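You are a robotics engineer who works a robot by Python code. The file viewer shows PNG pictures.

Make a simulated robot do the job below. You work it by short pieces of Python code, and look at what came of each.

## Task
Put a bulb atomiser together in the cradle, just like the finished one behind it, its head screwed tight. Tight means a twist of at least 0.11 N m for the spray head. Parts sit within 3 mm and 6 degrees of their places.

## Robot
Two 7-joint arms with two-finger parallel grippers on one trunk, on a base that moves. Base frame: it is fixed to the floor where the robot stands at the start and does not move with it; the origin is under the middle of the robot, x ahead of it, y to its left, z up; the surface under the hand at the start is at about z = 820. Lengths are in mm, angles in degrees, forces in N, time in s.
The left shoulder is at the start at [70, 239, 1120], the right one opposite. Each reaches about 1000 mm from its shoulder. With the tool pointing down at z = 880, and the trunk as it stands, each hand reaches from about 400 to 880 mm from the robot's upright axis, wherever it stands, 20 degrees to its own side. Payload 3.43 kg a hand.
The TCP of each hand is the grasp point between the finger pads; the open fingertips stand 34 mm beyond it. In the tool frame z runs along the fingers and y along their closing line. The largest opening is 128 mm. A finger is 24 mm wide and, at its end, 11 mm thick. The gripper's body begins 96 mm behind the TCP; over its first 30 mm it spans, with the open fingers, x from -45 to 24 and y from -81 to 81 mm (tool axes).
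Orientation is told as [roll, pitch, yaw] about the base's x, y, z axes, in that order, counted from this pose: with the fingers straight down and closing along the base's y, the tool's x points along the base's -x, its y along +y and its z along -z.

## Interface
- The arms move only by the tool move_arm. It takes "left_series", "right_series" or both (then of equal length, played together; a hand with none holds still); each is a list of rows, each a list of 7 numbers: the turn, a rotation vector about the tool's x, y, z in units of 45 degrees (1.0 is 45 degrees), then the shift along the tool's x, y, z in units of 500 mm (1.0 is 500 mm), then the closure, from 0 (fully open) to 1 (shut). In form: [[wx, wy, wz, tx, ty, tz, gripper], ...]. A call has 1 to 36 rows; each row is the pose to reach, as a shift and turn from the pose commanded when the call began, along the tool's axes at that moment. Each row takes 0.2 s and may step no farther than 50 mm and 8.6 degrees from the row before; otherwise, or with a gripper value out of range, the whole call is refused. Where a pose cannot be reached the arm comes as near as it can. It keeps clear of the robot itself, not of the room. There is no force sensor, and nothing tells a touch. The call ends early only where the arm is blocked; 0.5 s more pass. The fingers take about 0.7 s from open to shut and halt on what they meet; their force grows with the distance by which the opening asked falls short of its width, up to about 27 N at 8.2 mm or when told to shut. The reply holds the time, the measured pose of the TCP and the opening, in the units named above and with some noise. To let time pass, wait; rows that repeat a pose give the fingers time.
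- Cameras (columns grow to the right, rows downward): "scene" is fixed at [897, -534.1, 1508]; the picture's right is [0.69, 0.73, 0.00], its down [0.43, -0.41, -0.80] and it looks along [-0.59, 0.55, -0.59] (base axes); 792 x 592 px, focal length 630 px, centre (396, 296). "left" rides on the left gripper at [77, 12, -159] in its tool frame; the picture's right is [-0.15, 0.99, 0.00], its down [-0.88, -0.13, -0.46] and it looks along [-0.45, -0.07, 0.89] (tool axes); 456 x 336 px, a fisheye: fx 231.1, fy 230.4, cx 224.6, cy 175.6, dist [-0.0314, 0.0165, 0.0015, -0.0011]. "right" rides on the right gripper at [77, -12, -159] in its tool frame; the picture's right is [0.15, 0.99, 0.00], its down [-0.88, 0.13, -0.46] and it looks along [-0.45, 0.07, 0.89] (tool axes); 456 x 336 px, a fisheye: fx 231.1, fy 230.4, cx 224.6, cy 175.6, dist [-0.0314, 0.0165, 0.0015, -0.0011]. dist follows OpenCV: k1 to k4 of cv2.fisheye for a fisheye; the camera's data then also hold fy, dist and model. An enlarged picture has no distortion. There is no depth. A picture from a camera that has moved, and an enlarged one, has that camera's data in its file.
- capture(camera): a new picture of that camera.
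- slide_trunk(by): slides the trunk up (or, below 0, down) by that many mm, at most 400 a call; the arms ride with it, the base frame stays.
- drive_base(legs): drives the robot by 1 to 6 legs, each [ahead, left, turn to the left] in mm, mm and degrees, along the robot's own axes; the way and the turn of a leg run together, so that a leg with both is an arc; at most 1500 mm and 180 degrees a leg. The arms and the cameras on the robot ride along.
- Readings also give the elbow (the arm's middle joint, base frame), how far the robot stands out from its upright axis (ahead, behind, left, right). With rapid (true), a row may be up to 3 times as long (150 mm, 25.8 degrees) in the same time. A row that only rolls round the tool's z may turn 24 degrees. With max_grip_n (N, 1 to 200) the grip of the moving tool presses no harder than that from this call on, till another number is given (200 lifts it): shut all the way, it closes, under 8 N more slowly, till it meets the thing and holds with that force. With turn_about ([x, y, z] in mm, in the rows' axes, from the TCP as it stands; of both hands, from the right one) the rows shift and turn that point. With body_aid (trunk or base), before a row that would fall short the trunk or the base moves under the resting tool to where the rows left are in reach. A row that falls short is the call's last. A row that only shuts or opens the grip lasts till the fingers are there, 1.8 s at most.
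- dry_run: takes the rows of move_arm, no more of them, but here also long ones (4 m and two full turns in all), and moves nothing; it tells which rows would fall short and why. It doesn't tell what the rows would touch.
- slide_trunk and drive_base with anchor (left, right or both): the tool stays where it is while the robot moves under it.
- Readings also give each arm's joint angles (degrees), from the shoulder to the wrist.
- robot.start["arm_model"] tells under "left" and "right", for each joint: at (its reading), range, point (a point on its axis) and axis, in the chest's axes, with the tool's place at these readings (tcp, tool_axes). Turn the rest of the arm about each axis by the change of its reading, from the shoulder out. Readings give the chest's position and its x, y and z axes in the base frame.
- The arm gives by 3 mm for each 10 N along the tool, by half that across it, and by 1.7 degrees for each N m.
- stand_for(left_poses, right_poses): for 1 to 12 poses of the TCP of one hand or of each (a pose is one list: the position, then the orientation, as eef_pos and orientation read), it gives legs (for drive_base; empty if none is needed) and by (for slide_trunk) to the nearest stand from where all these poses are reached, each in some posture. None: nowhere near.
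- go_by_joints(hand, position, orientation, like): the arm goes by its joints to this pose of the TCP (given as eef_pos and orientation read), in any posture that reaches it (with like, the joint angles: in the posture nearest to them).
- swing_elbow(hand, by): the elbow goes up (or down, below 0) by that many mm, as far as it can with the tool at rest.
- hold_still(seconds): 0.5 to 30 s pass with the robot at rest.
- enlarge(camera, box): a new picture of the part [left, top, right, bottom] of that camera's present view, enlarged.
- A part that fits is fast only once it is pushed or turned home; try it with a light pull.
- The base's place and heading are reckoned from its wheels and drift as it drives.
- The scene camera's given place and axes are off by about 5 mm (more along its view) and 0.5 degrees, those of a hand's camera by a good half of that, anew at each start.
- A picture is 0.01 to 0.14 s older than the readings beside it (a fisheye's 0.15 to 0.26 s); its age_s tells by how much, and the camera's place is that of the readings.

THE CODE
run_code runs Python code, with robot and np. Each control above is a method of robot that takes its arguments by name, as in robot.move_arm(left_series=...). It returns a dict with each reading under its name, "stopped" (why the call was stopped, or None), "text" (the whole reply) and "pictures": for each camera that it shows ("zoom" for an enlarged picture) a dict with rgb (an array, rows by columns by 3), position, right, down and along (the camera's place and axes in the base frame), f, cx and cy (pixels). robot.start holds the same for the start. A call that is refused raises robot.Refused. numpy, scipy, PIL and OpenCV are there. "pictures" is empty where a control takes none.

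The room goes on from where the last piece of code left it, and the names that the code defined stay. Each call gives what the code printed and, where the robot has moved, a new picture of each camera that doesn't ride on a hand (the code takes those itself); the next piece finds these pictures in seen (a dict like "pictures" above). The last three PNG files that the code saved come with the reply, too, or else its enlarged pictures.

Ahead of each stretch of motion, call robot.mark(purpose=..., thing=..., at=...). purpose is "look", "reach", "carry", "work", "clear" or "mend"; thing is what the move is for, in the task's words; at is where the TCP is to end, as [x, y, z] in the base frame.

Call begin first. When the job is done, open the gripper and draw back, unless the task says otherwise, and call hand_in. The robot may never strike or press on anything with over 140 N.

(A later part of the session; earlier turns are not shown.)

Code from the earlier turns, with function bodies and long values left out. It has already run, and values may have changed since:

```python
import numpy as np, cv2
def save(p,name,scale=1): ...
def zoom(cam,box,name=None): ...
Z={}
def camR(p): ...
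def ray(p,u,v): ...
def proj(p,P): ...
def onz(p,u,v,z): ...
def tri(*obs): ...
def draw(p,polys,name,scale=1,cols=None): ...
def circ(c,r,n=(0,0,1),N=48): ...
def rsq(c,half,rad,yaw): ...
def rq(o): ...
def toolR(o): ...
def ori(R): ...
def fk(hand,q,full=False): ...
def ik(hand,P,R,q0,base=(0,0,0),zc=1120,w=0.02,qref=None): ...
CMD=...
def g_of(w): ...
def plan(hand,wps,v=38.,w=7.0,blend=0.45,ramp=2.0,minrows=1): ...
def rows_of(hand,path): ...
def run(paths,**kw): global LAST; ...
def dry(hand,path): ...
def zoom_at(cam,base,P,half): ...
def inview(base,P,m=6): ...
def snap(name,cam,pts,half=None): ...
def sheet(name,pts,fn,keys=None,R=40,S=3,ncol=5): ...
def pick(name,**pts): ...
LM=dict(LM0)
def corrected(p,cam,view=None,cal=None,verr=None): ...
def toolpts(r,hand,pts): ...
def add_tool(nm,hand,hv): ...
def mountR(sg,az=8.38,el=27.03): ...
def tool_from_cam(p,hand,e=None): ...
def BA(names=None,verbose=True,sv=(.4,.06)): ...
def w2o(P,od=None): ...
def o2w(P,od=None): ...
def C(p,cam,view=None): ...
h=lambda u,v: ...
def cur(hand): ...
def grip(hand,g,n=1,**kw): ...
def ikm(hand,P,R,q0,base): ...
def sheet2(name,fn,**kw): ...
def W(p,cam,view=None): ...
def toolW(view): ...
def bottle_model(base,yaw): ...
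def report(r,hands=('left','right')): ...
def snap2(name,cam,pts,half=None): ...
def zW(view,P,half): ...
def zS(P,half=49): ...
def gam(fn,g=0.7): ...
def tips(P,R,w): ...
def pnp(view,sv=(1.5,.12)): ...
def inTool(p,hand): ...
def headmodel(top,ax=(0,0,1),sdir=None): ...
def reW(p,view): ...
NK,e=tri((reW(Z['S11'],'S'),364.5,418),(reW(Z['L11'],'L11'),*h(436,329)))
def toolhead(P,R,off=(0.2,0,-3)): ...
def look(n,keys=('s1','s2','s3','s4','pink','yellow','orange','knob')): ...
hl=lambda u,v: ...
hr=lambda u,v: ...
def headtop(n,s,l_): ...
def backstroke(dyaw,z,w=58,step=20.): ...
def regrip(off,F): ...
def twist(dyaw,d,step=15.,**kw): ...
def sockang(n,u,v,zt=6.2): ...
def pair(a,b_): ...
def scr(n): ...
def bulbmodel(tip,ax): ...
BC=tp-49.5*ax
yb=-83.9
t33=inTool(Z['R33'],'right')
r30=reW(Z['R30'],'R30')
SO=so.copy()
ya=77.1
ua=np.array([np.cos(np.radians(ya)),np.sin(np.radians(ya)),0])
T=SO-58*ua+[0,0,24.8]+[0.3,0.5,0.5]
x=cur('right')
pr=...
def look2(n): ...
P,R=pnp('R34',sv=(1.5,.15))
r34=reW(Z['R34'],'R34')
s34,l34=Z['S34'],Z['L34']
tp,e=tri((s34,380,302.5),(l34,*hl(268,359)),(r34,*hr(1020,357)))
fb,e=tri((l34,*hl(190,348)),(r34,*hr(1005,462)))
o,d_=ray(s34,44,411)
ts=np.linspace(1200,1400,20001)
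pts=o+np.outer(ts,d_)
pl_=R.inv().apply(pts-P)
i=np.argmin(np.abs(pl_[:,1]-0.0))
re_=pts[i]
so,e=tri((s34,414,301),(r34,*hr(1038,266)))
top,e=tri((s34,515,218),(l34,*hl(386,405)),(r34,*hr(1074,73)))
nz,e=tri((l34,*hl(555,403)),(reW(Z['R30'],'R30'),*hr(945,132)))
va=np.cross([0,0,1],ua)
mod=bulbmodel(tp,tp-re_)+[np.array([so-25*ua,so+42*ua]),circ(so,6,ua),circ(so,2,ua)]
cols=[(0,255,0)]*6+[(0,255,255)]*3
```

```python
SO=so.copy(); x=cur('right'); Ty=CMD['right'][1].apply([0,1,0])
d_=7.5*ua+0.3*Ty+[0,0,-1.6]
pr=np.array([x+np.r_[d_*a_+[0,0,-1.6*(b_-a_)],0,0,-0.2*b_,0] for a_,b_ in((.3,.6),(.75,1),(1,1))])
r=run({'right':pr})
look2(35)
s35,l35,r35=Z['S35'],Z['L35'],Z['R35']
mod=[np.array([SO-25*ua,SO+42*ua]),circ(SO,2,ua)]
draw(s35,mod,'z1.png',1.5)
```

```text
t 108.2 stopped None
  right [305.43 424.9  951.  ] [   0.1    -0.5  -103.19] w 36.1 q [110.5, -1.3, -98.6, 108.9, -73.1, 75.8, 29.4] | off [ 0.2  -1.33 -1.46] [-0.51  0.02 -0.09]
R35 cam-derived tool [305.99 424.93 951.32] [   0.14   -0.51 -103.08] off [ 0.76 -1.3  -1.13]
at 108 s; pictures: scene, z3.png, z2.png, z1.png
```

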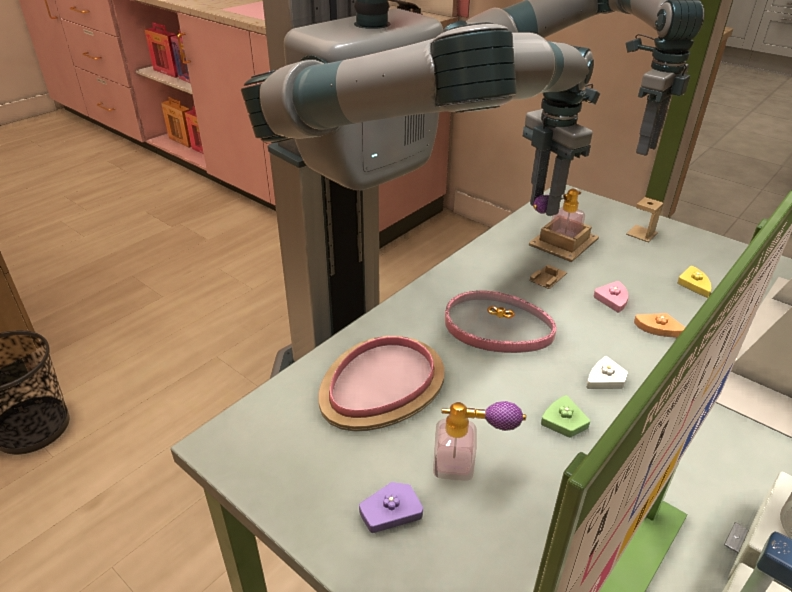

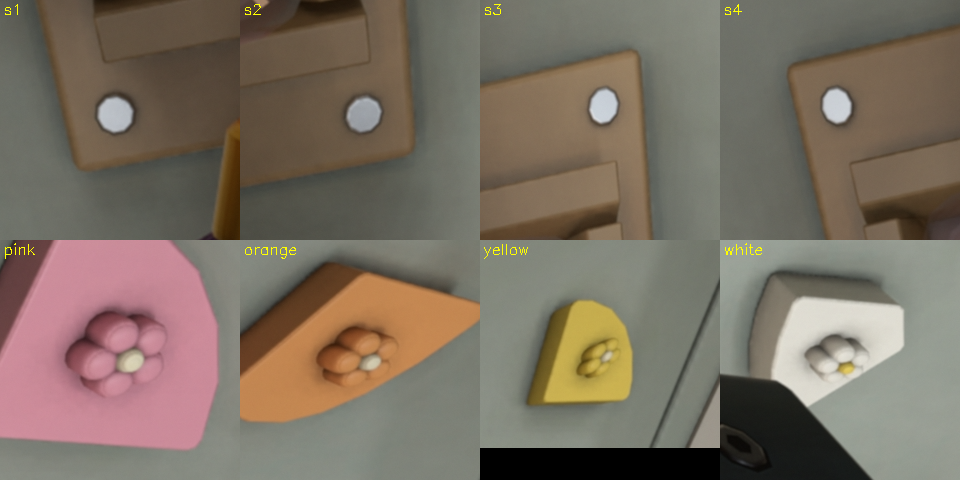

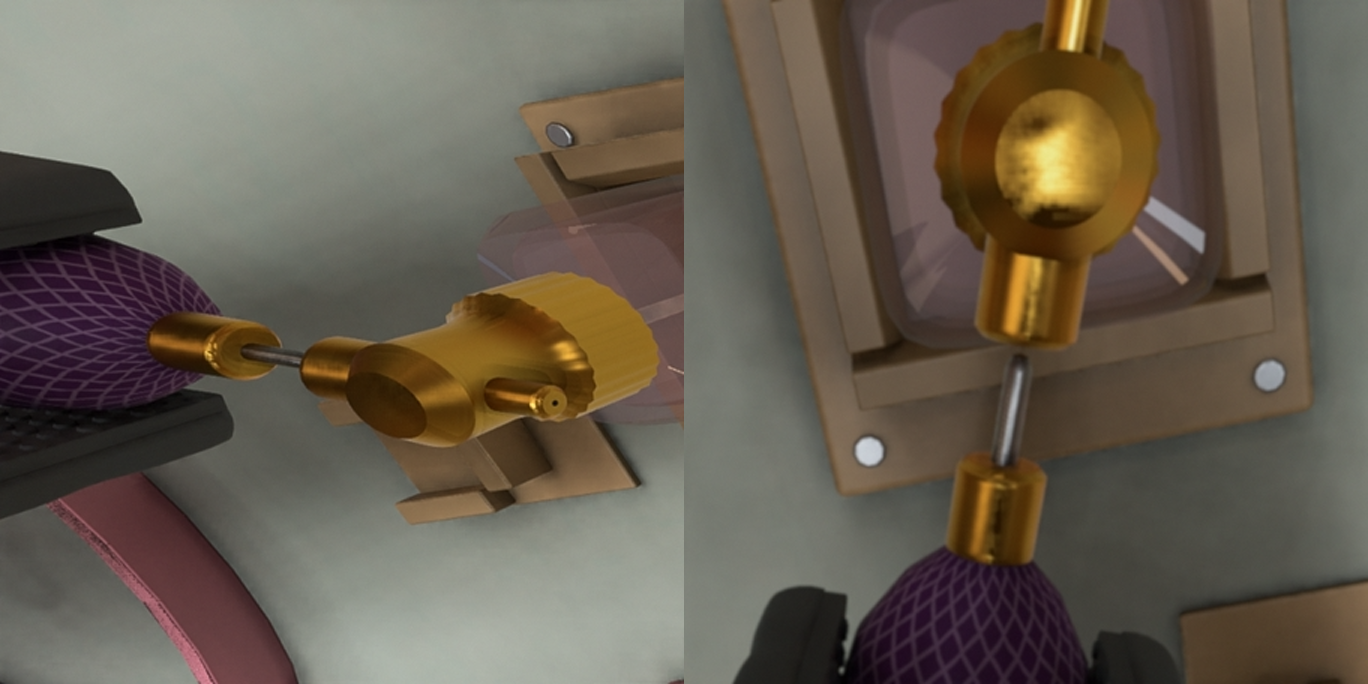

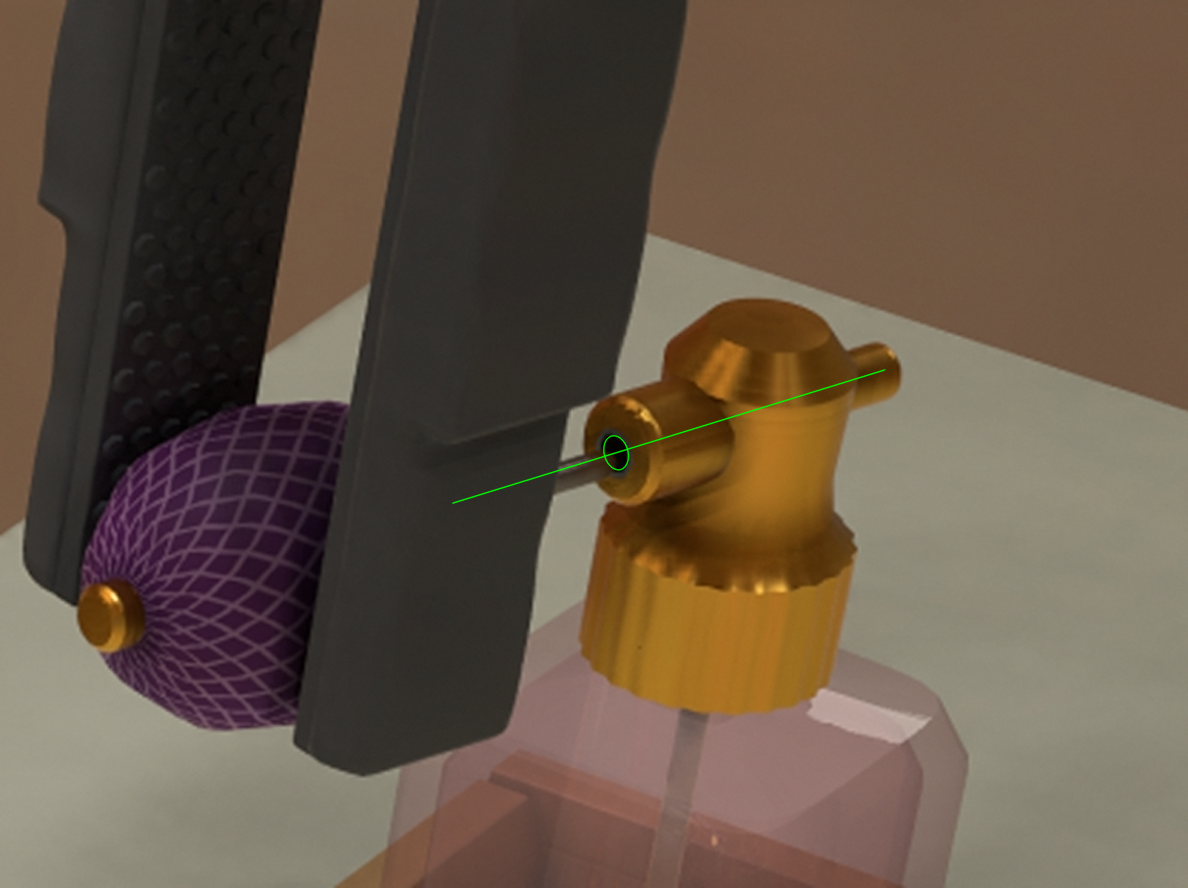

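```python
def close_s(fn):
    p=zS(SO-2*ua,12); save(p,fn); gam(fn,0.7); return p
sA=close_s('z1.png')
rA=W(zoom('right',[211,85,259,133]),'right','R35'); save(rA,'z2.png',2); gam('z2.png',0.8)
print(sA['f'],proj(sA,[SO,SO-3*ua,SO-8*ua,SO+[0,0,1],SO+Ty]),proj(rA,[SO,SO-3*ua,SO-8*ua,SO+[0,0,1],SO+Ty])*2)
```

```text
10080.8 [[375.97 319.51]
 [357.71 325.14]
 [327.18 334.55]
 [377.32 312.23]
 [381.59 322.8 ]] [[372.66 326.63]
 [363.36 388.39]
 [348.18 489.15]
 [373.09 329.88]
 [392.5  329.66]]
at 108 s; pictures: z1.png, z2.png
```

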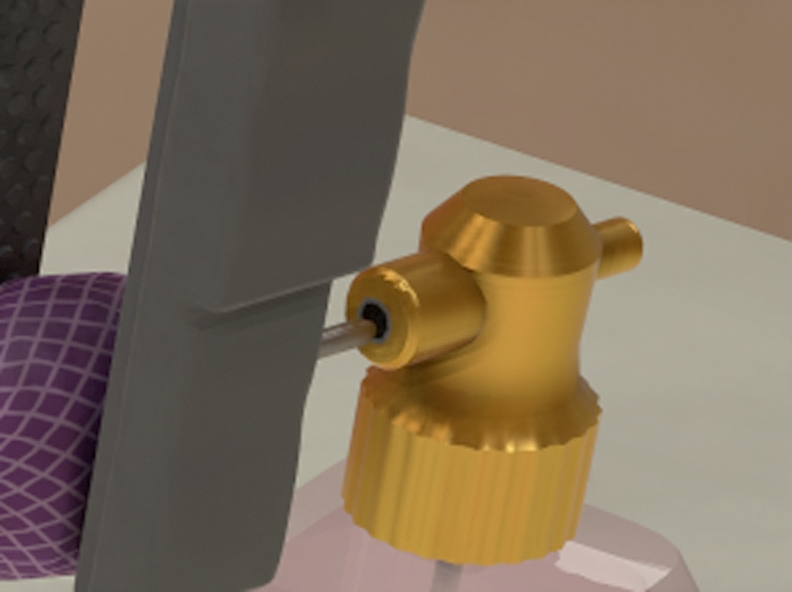

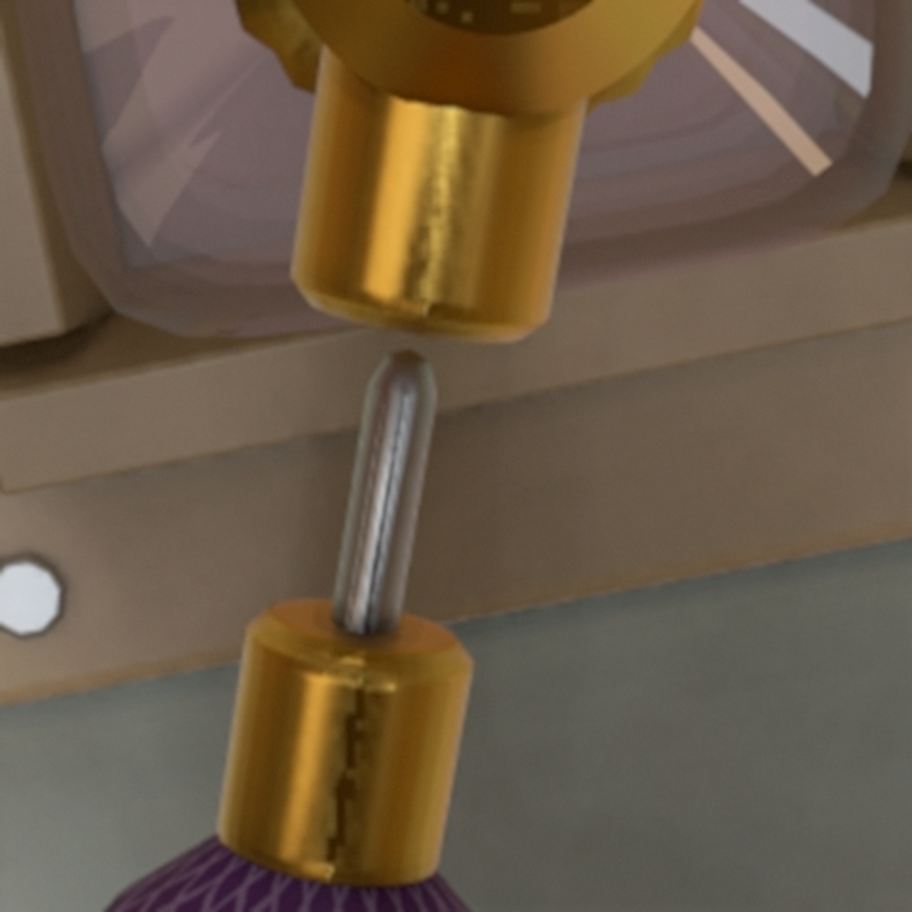

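```python
x=cur('right'); d_=0.8*ua+0.25*Ty+[0,0,1.25]
r=run({'right':np.array([x+np.r_[d_,0,0,0,0]]*2)})
sB=close_s('z1.png'); rB=zoom('right',[211,85,259,133]); save(rB,'z2.png',2); gam('z2.png',0.8)
```

```text
t 108.8 stopped None
  right [305.23 425.4  952.8 ] [   0.1    -0.4  -103.19] w 36.1 q [110.5, -1.3, -98.5, 108.8, -73.0, 75.8, 29.3] | off [-0.43 -1.55 -0.91] [-0.41 -0.01 -0.09]
at 109 s; pictures: scene, z1.png, z2.png
```

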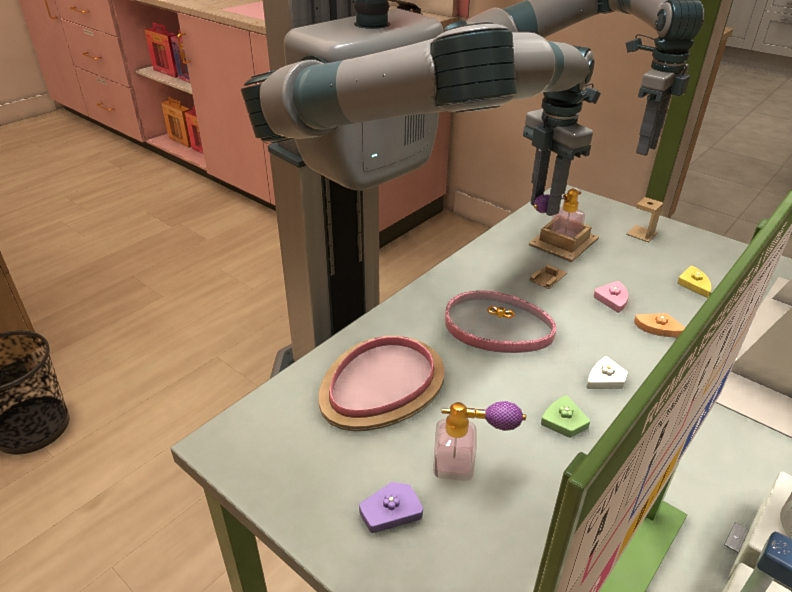

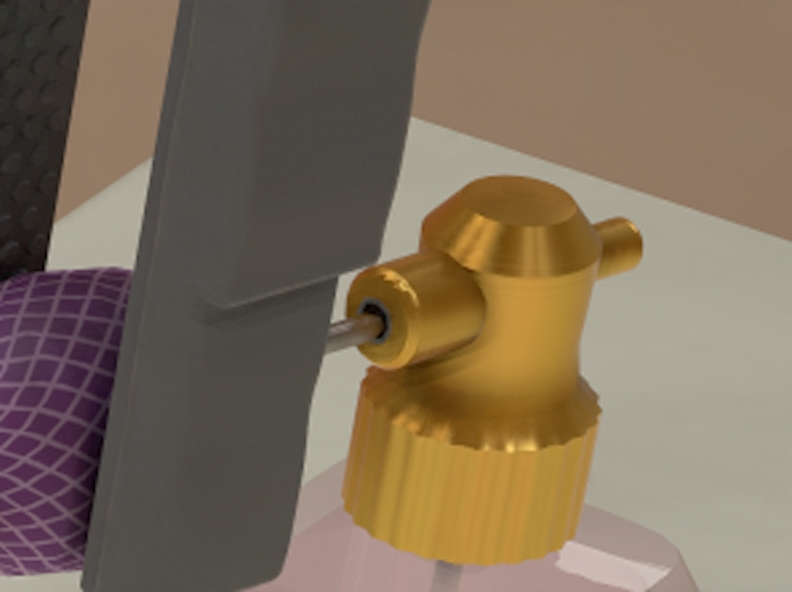

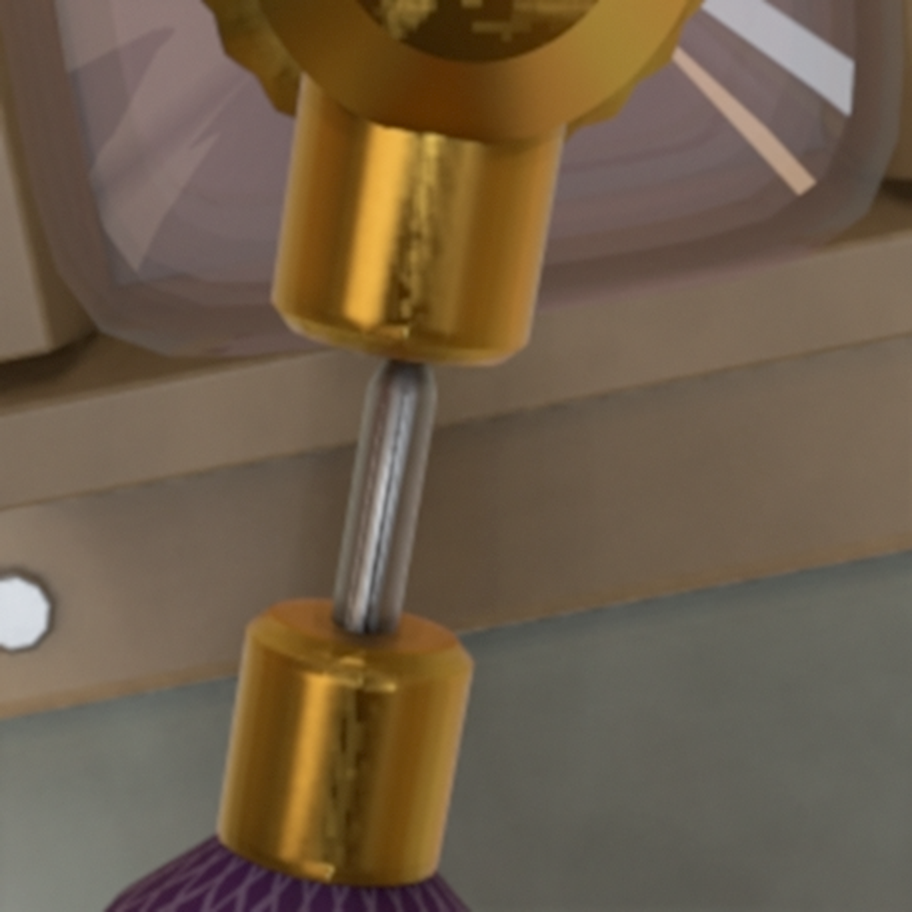

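```python
x=cur('right')
robot.mark(purpose='work',thing='bulb',at=w2o(x[:3]+14.5*ua).tolist())
pr=np.array([x+np.r_[a_*ua-0.4*Ty,0,0,0,0] for a_ in(0.8,2.3,4.3,6.5,8.2,9)])
r=run({'right':pr})
sB=zS(SO-2*ua+[0,0,-15],28); save(sB,'z1.png'); rB=zoom('right',[200,74,270,144]); save(rB,'z2.png',2); gam('z2.png',0.8)
lB=zW('L33',SO-10*ua,26); save(lB,'z3.png',1.5)
```

```text
t 110.3 stopped None
  right [306.41 434.1  953.4 ] [   0.1    -0.5  -103.19] w 36.1 q [110.4, -2.4, -98.3, 107.3, -72.8, 76.1, 29.0] | off [-0.86 -1.71 -0.31] [-0.51  0.02 -0.09]
at 110 s; pictures: scene, z1.png, z2.png, z3.png
```

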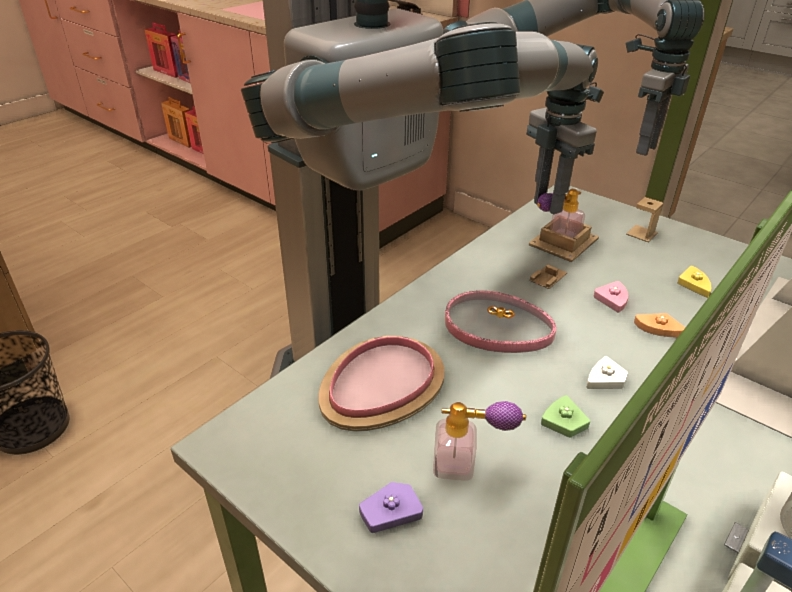

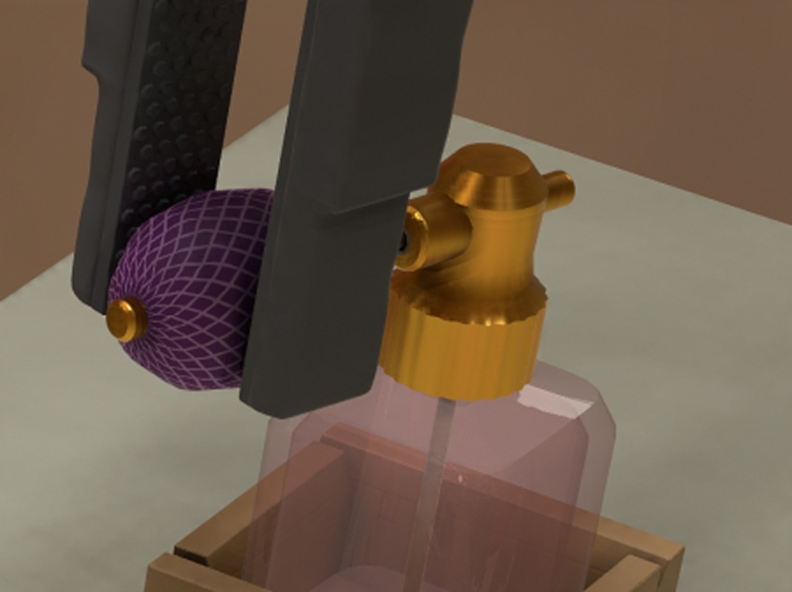

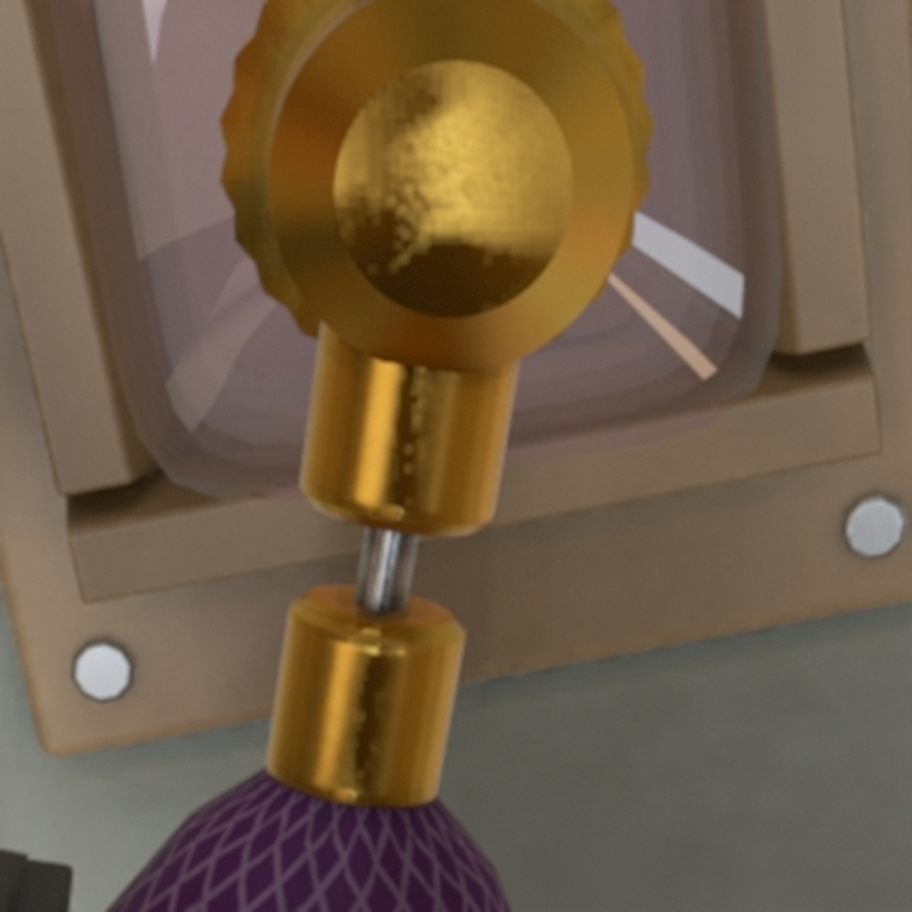

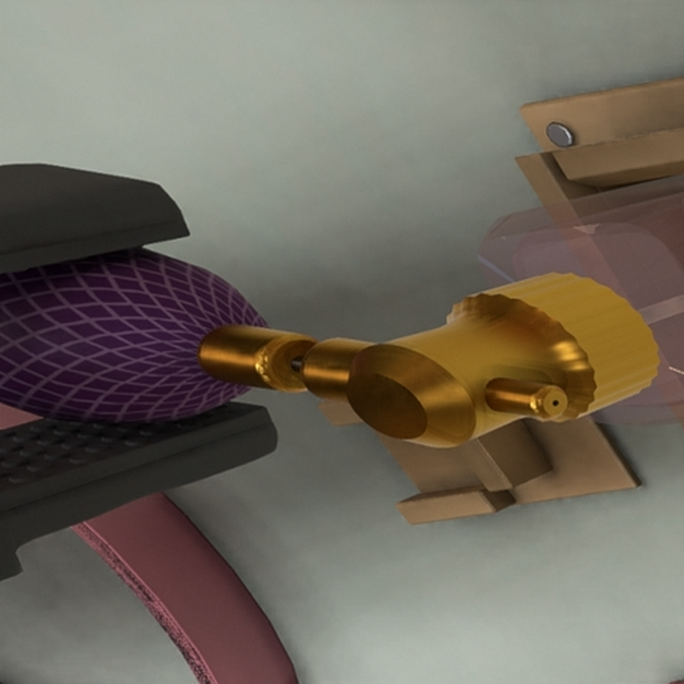

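```python
x=cur('right')
pr=np.array([x+np.r_[a_*ua,0,0,0,0] for a_ in(1.2,3,4.6,6,7,7.4)])
r=run({'right':pr})
def look3():
    global sB,rB,lB
    sB=zS(SO-2*ua+[0,0,-35],36); save(sB,'z1.png'); rB=zoom('right',[200,74,270,144]); save(rB,'z2.png',2); gam('z2.png',0.8)
    lB=zW('L33',SO-10*ua,26); save(lB,'z3.png',1.5)
look3()
```

```text
t 111.7 stopped None
  right [308.3 441.5 953.9] [   0.1    -0.5  -102.99] w 36.1 q [110.3, -3.3, -98.2, 106.0, -72.7, 76.3, 28.5] | off [-0.63 -1.52  0.19] [-0.51  0.02  0.11]
at 112 s; pictures: scene, z1.png, z2.png, z3.png
```

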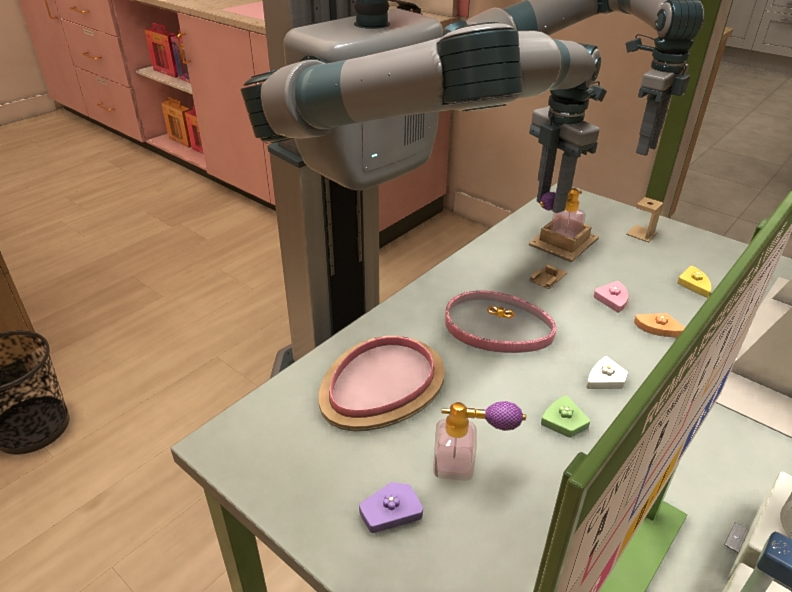

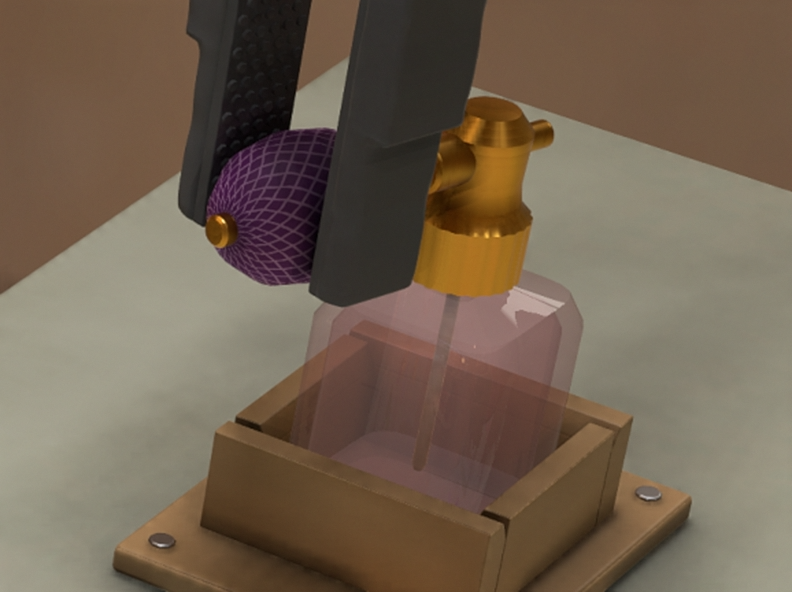

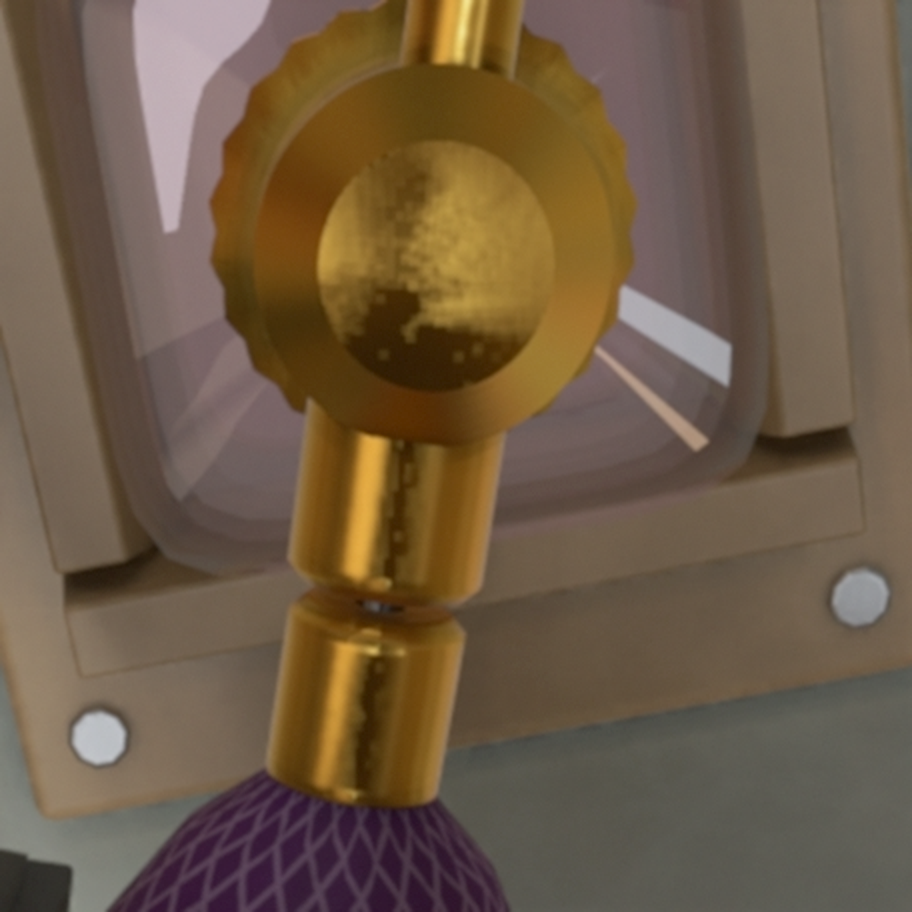

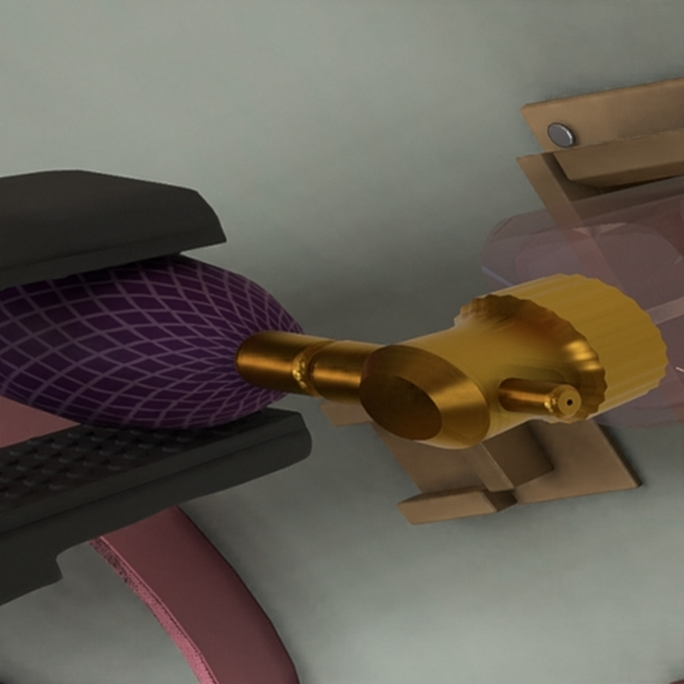

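```python
r_prev=rB; l_prev=lB
x=cur('right')
pr=np.array([x+np.r_[a_*ua,0,0,0,0] for a_ in(1,2.2,3.1,3.5)])
r=run({'right':pr}); look3()
```

```text
t 112.9 stopped None
  right [309.59 443.01 954.7 ] [   0.3    -0.7  -102.79] w 36.1 q [110.3, -3.8, -98.2, 105.2, -72.5, 76.7, 28.1] | off [-0.11 -3.43  0.99] [-0.75 -0.14  0.32]
at 113 s; pictures: scene, z1.png, z2.png, z3.png
```

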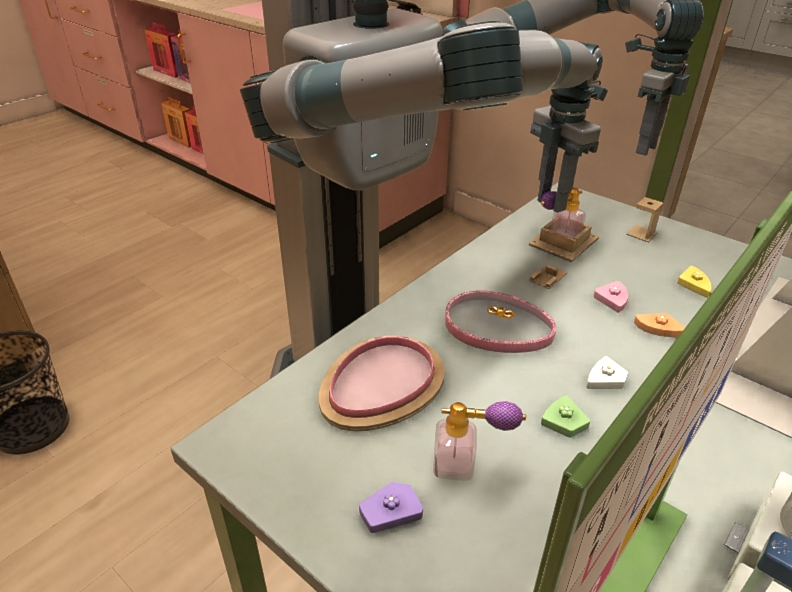

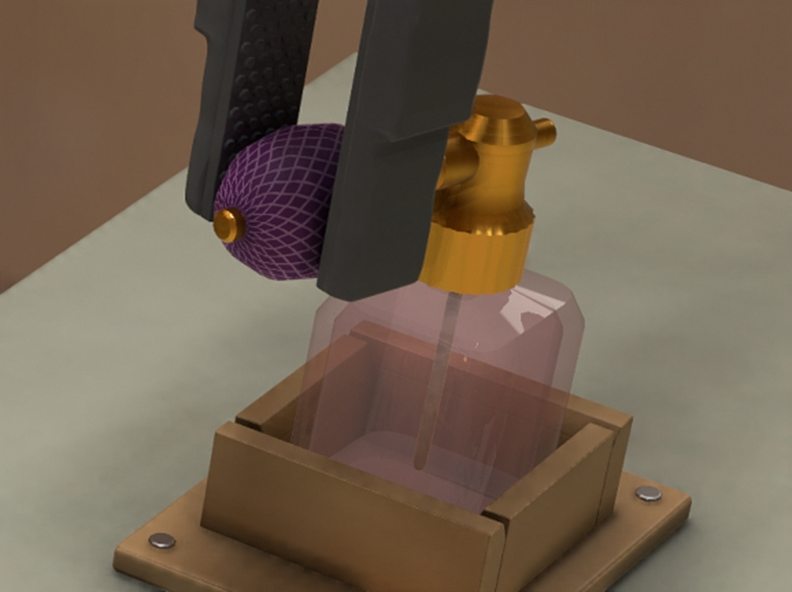

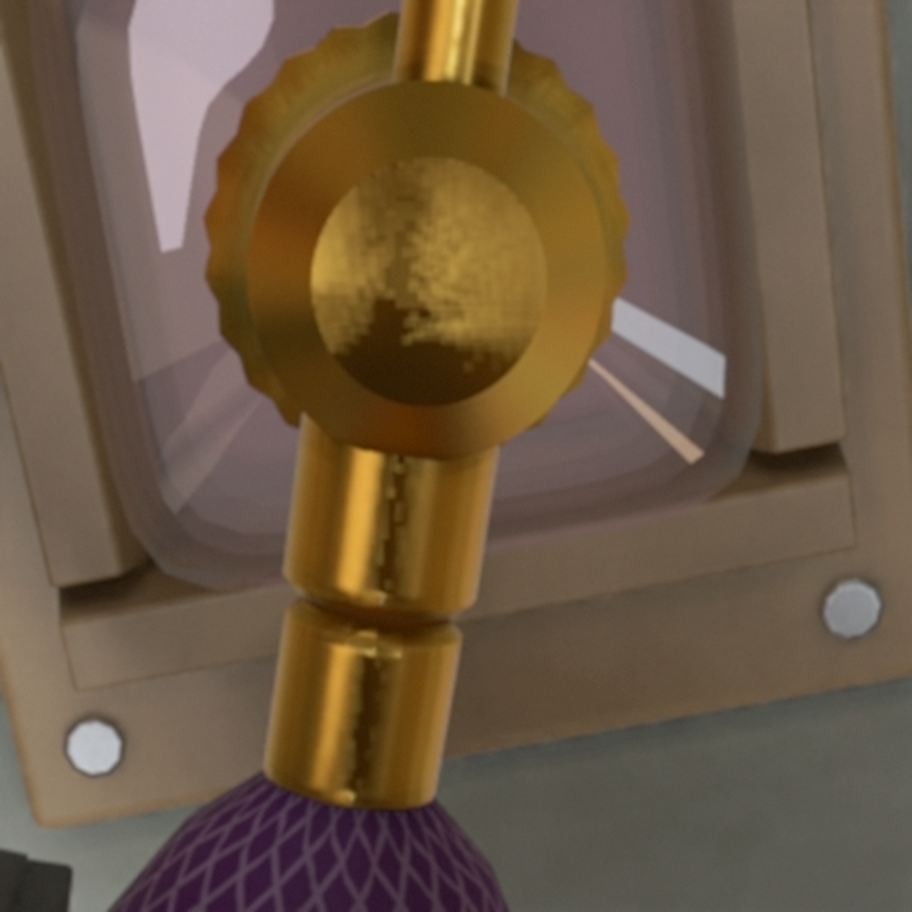

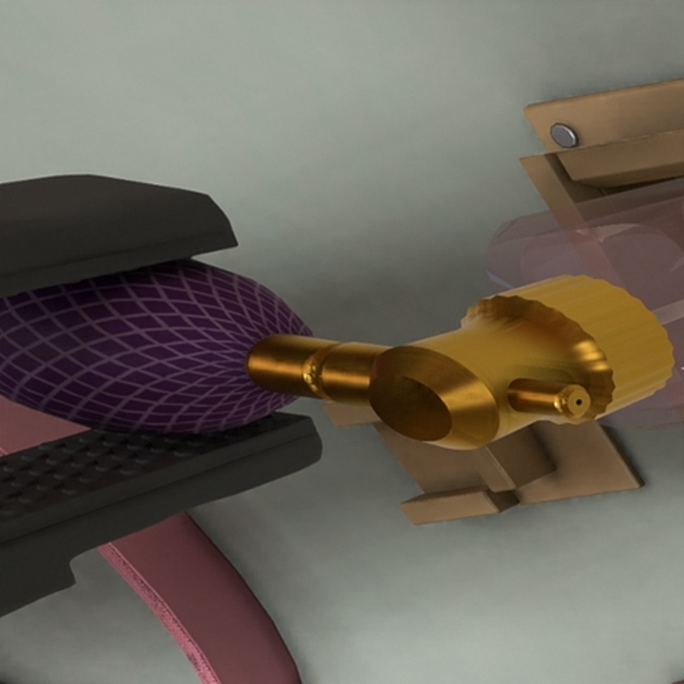

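```python
r_home=rB
x=cur('right')
pr=np.array([x+np.r_[-a_*ua,0,0,0,0] for a_ in(1.5,3.5,5.3,6.6,7.2)])
r=run({'right':pr}); look3()
```

```text
t 114.1 stopped None
  right [308.4 441.1 954.5] [   0.1    -0.2  -102.89] w 36.1 q [110.2, -2.8, -98.1, 106.6, -72.9, 76.1, 28.6] | off [0.3  1.68 0.79] [-0.22 -0.05  0.21]
at 114 s; pictures: scene, z1.png, z2.png, z3.png
```

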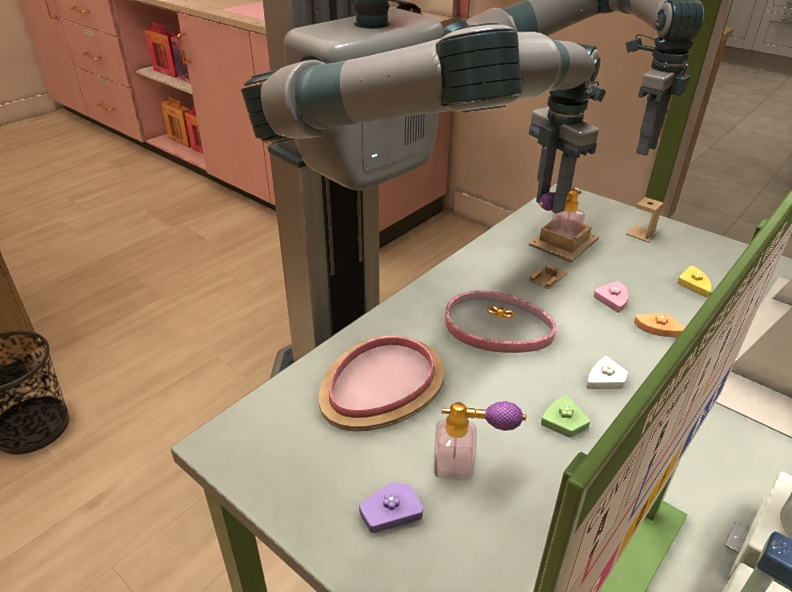

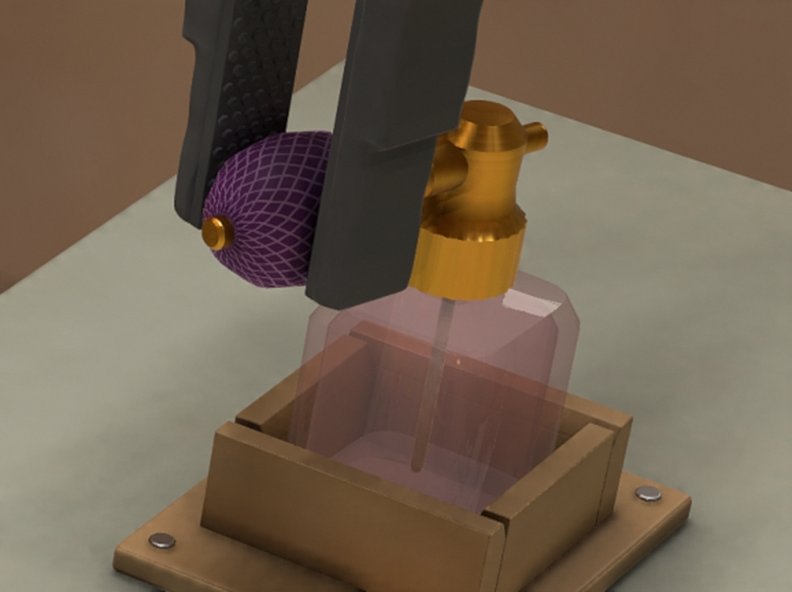

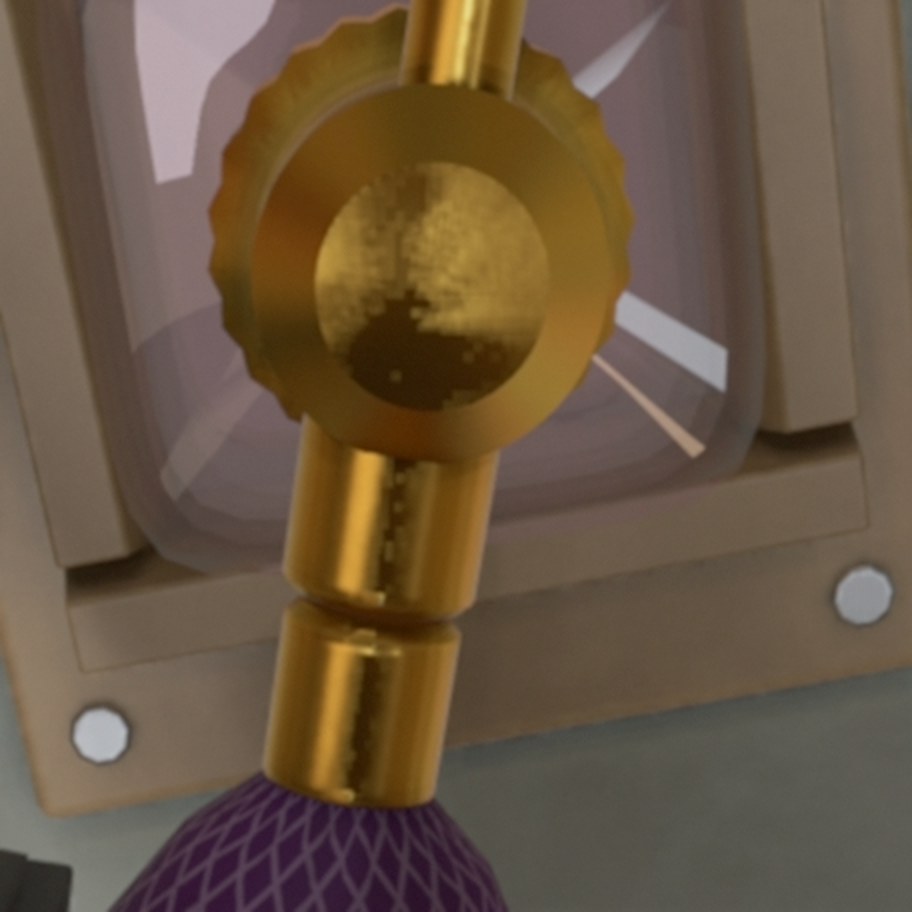

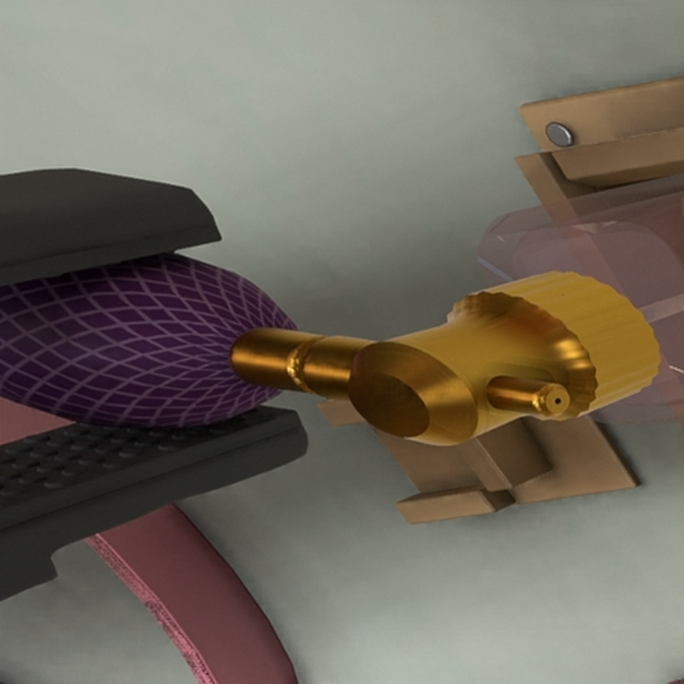

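```python
x=cur('right'); E=np.array([300,330,1060.])
robot.mark(purpose='clear',thing='bulb',at=w2o(E).tolist())
a=x+np.r_[2.0*ua,0,0,0,0]; b_=a.copy(); b_[6]=g_of(72)
r=run({'right':np.array([a,a,b_])})
Z['R_rel']=zoom('right',[200,74,270,144])
x=cur('right')
pr=plan('right',[(x[:3]+[0,0,75]-6*ua,x[3:6],g_of(72)),(E,[0,0,-100],g_of(110))],v=26,blend=0.4)
pl=plan('left',[([330,765,1040],[0,0,6],g_of(110))],v=10)
dry('right',pr)
r=run({'right':pr})
snap2('R40','right',{k:LM[k] for k in('s1','s2','s3','s4','pink','orange','yellow','white')}); sheet2('R40','z3.png',R=120,S=1,ncol=4)
Z['S40']=zS(SO+[0,-15,-35],40); save(Z['S40'],'z1.png')
Z['L40']=zW('L33',SO-20*ua+[0,0,-10],34); Z['R40']=zW('R40',SO-20*ua,42)
save(np.hstack([cv2.resize(np.array(Z[c+'40']['rgb']),(684,684),interpolation=cv2.INTER_CUBIC) for c in 'LR']),'z2.png')
```

```text
t 115.0 stopped None
  right [309.8  441.21 953.7 ] [   0.     -0.3  -102.89] w 71.7 q [110.1, -3.0, -98.1, 106.1, -72.7, 76.2, 28.3] | off [ 1.25 -0.16 -0.01] [-0.29  0.07  0.21]
9 rows: every row is in reach
t 117.7 stopped None
  right [ 298.92  328.78 1058.5 ] [  0.2   -0.3  -99.89] w 110.4 q [117.8, 13.2, -89.9, 116.8, -63.1, 84.0, 21.9] | off [-1.08 -1.22 -1.5 ] [-0.33 -0.15  0.12]
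R40 cam-derived tool [ 300.74  329.41 1057.82] [  0.19  -0.28 -99.89] off [ 0.74 -0.59 -2.18]
at 118 s; pictures: scene, z3.png, z1.png, z2.png
```

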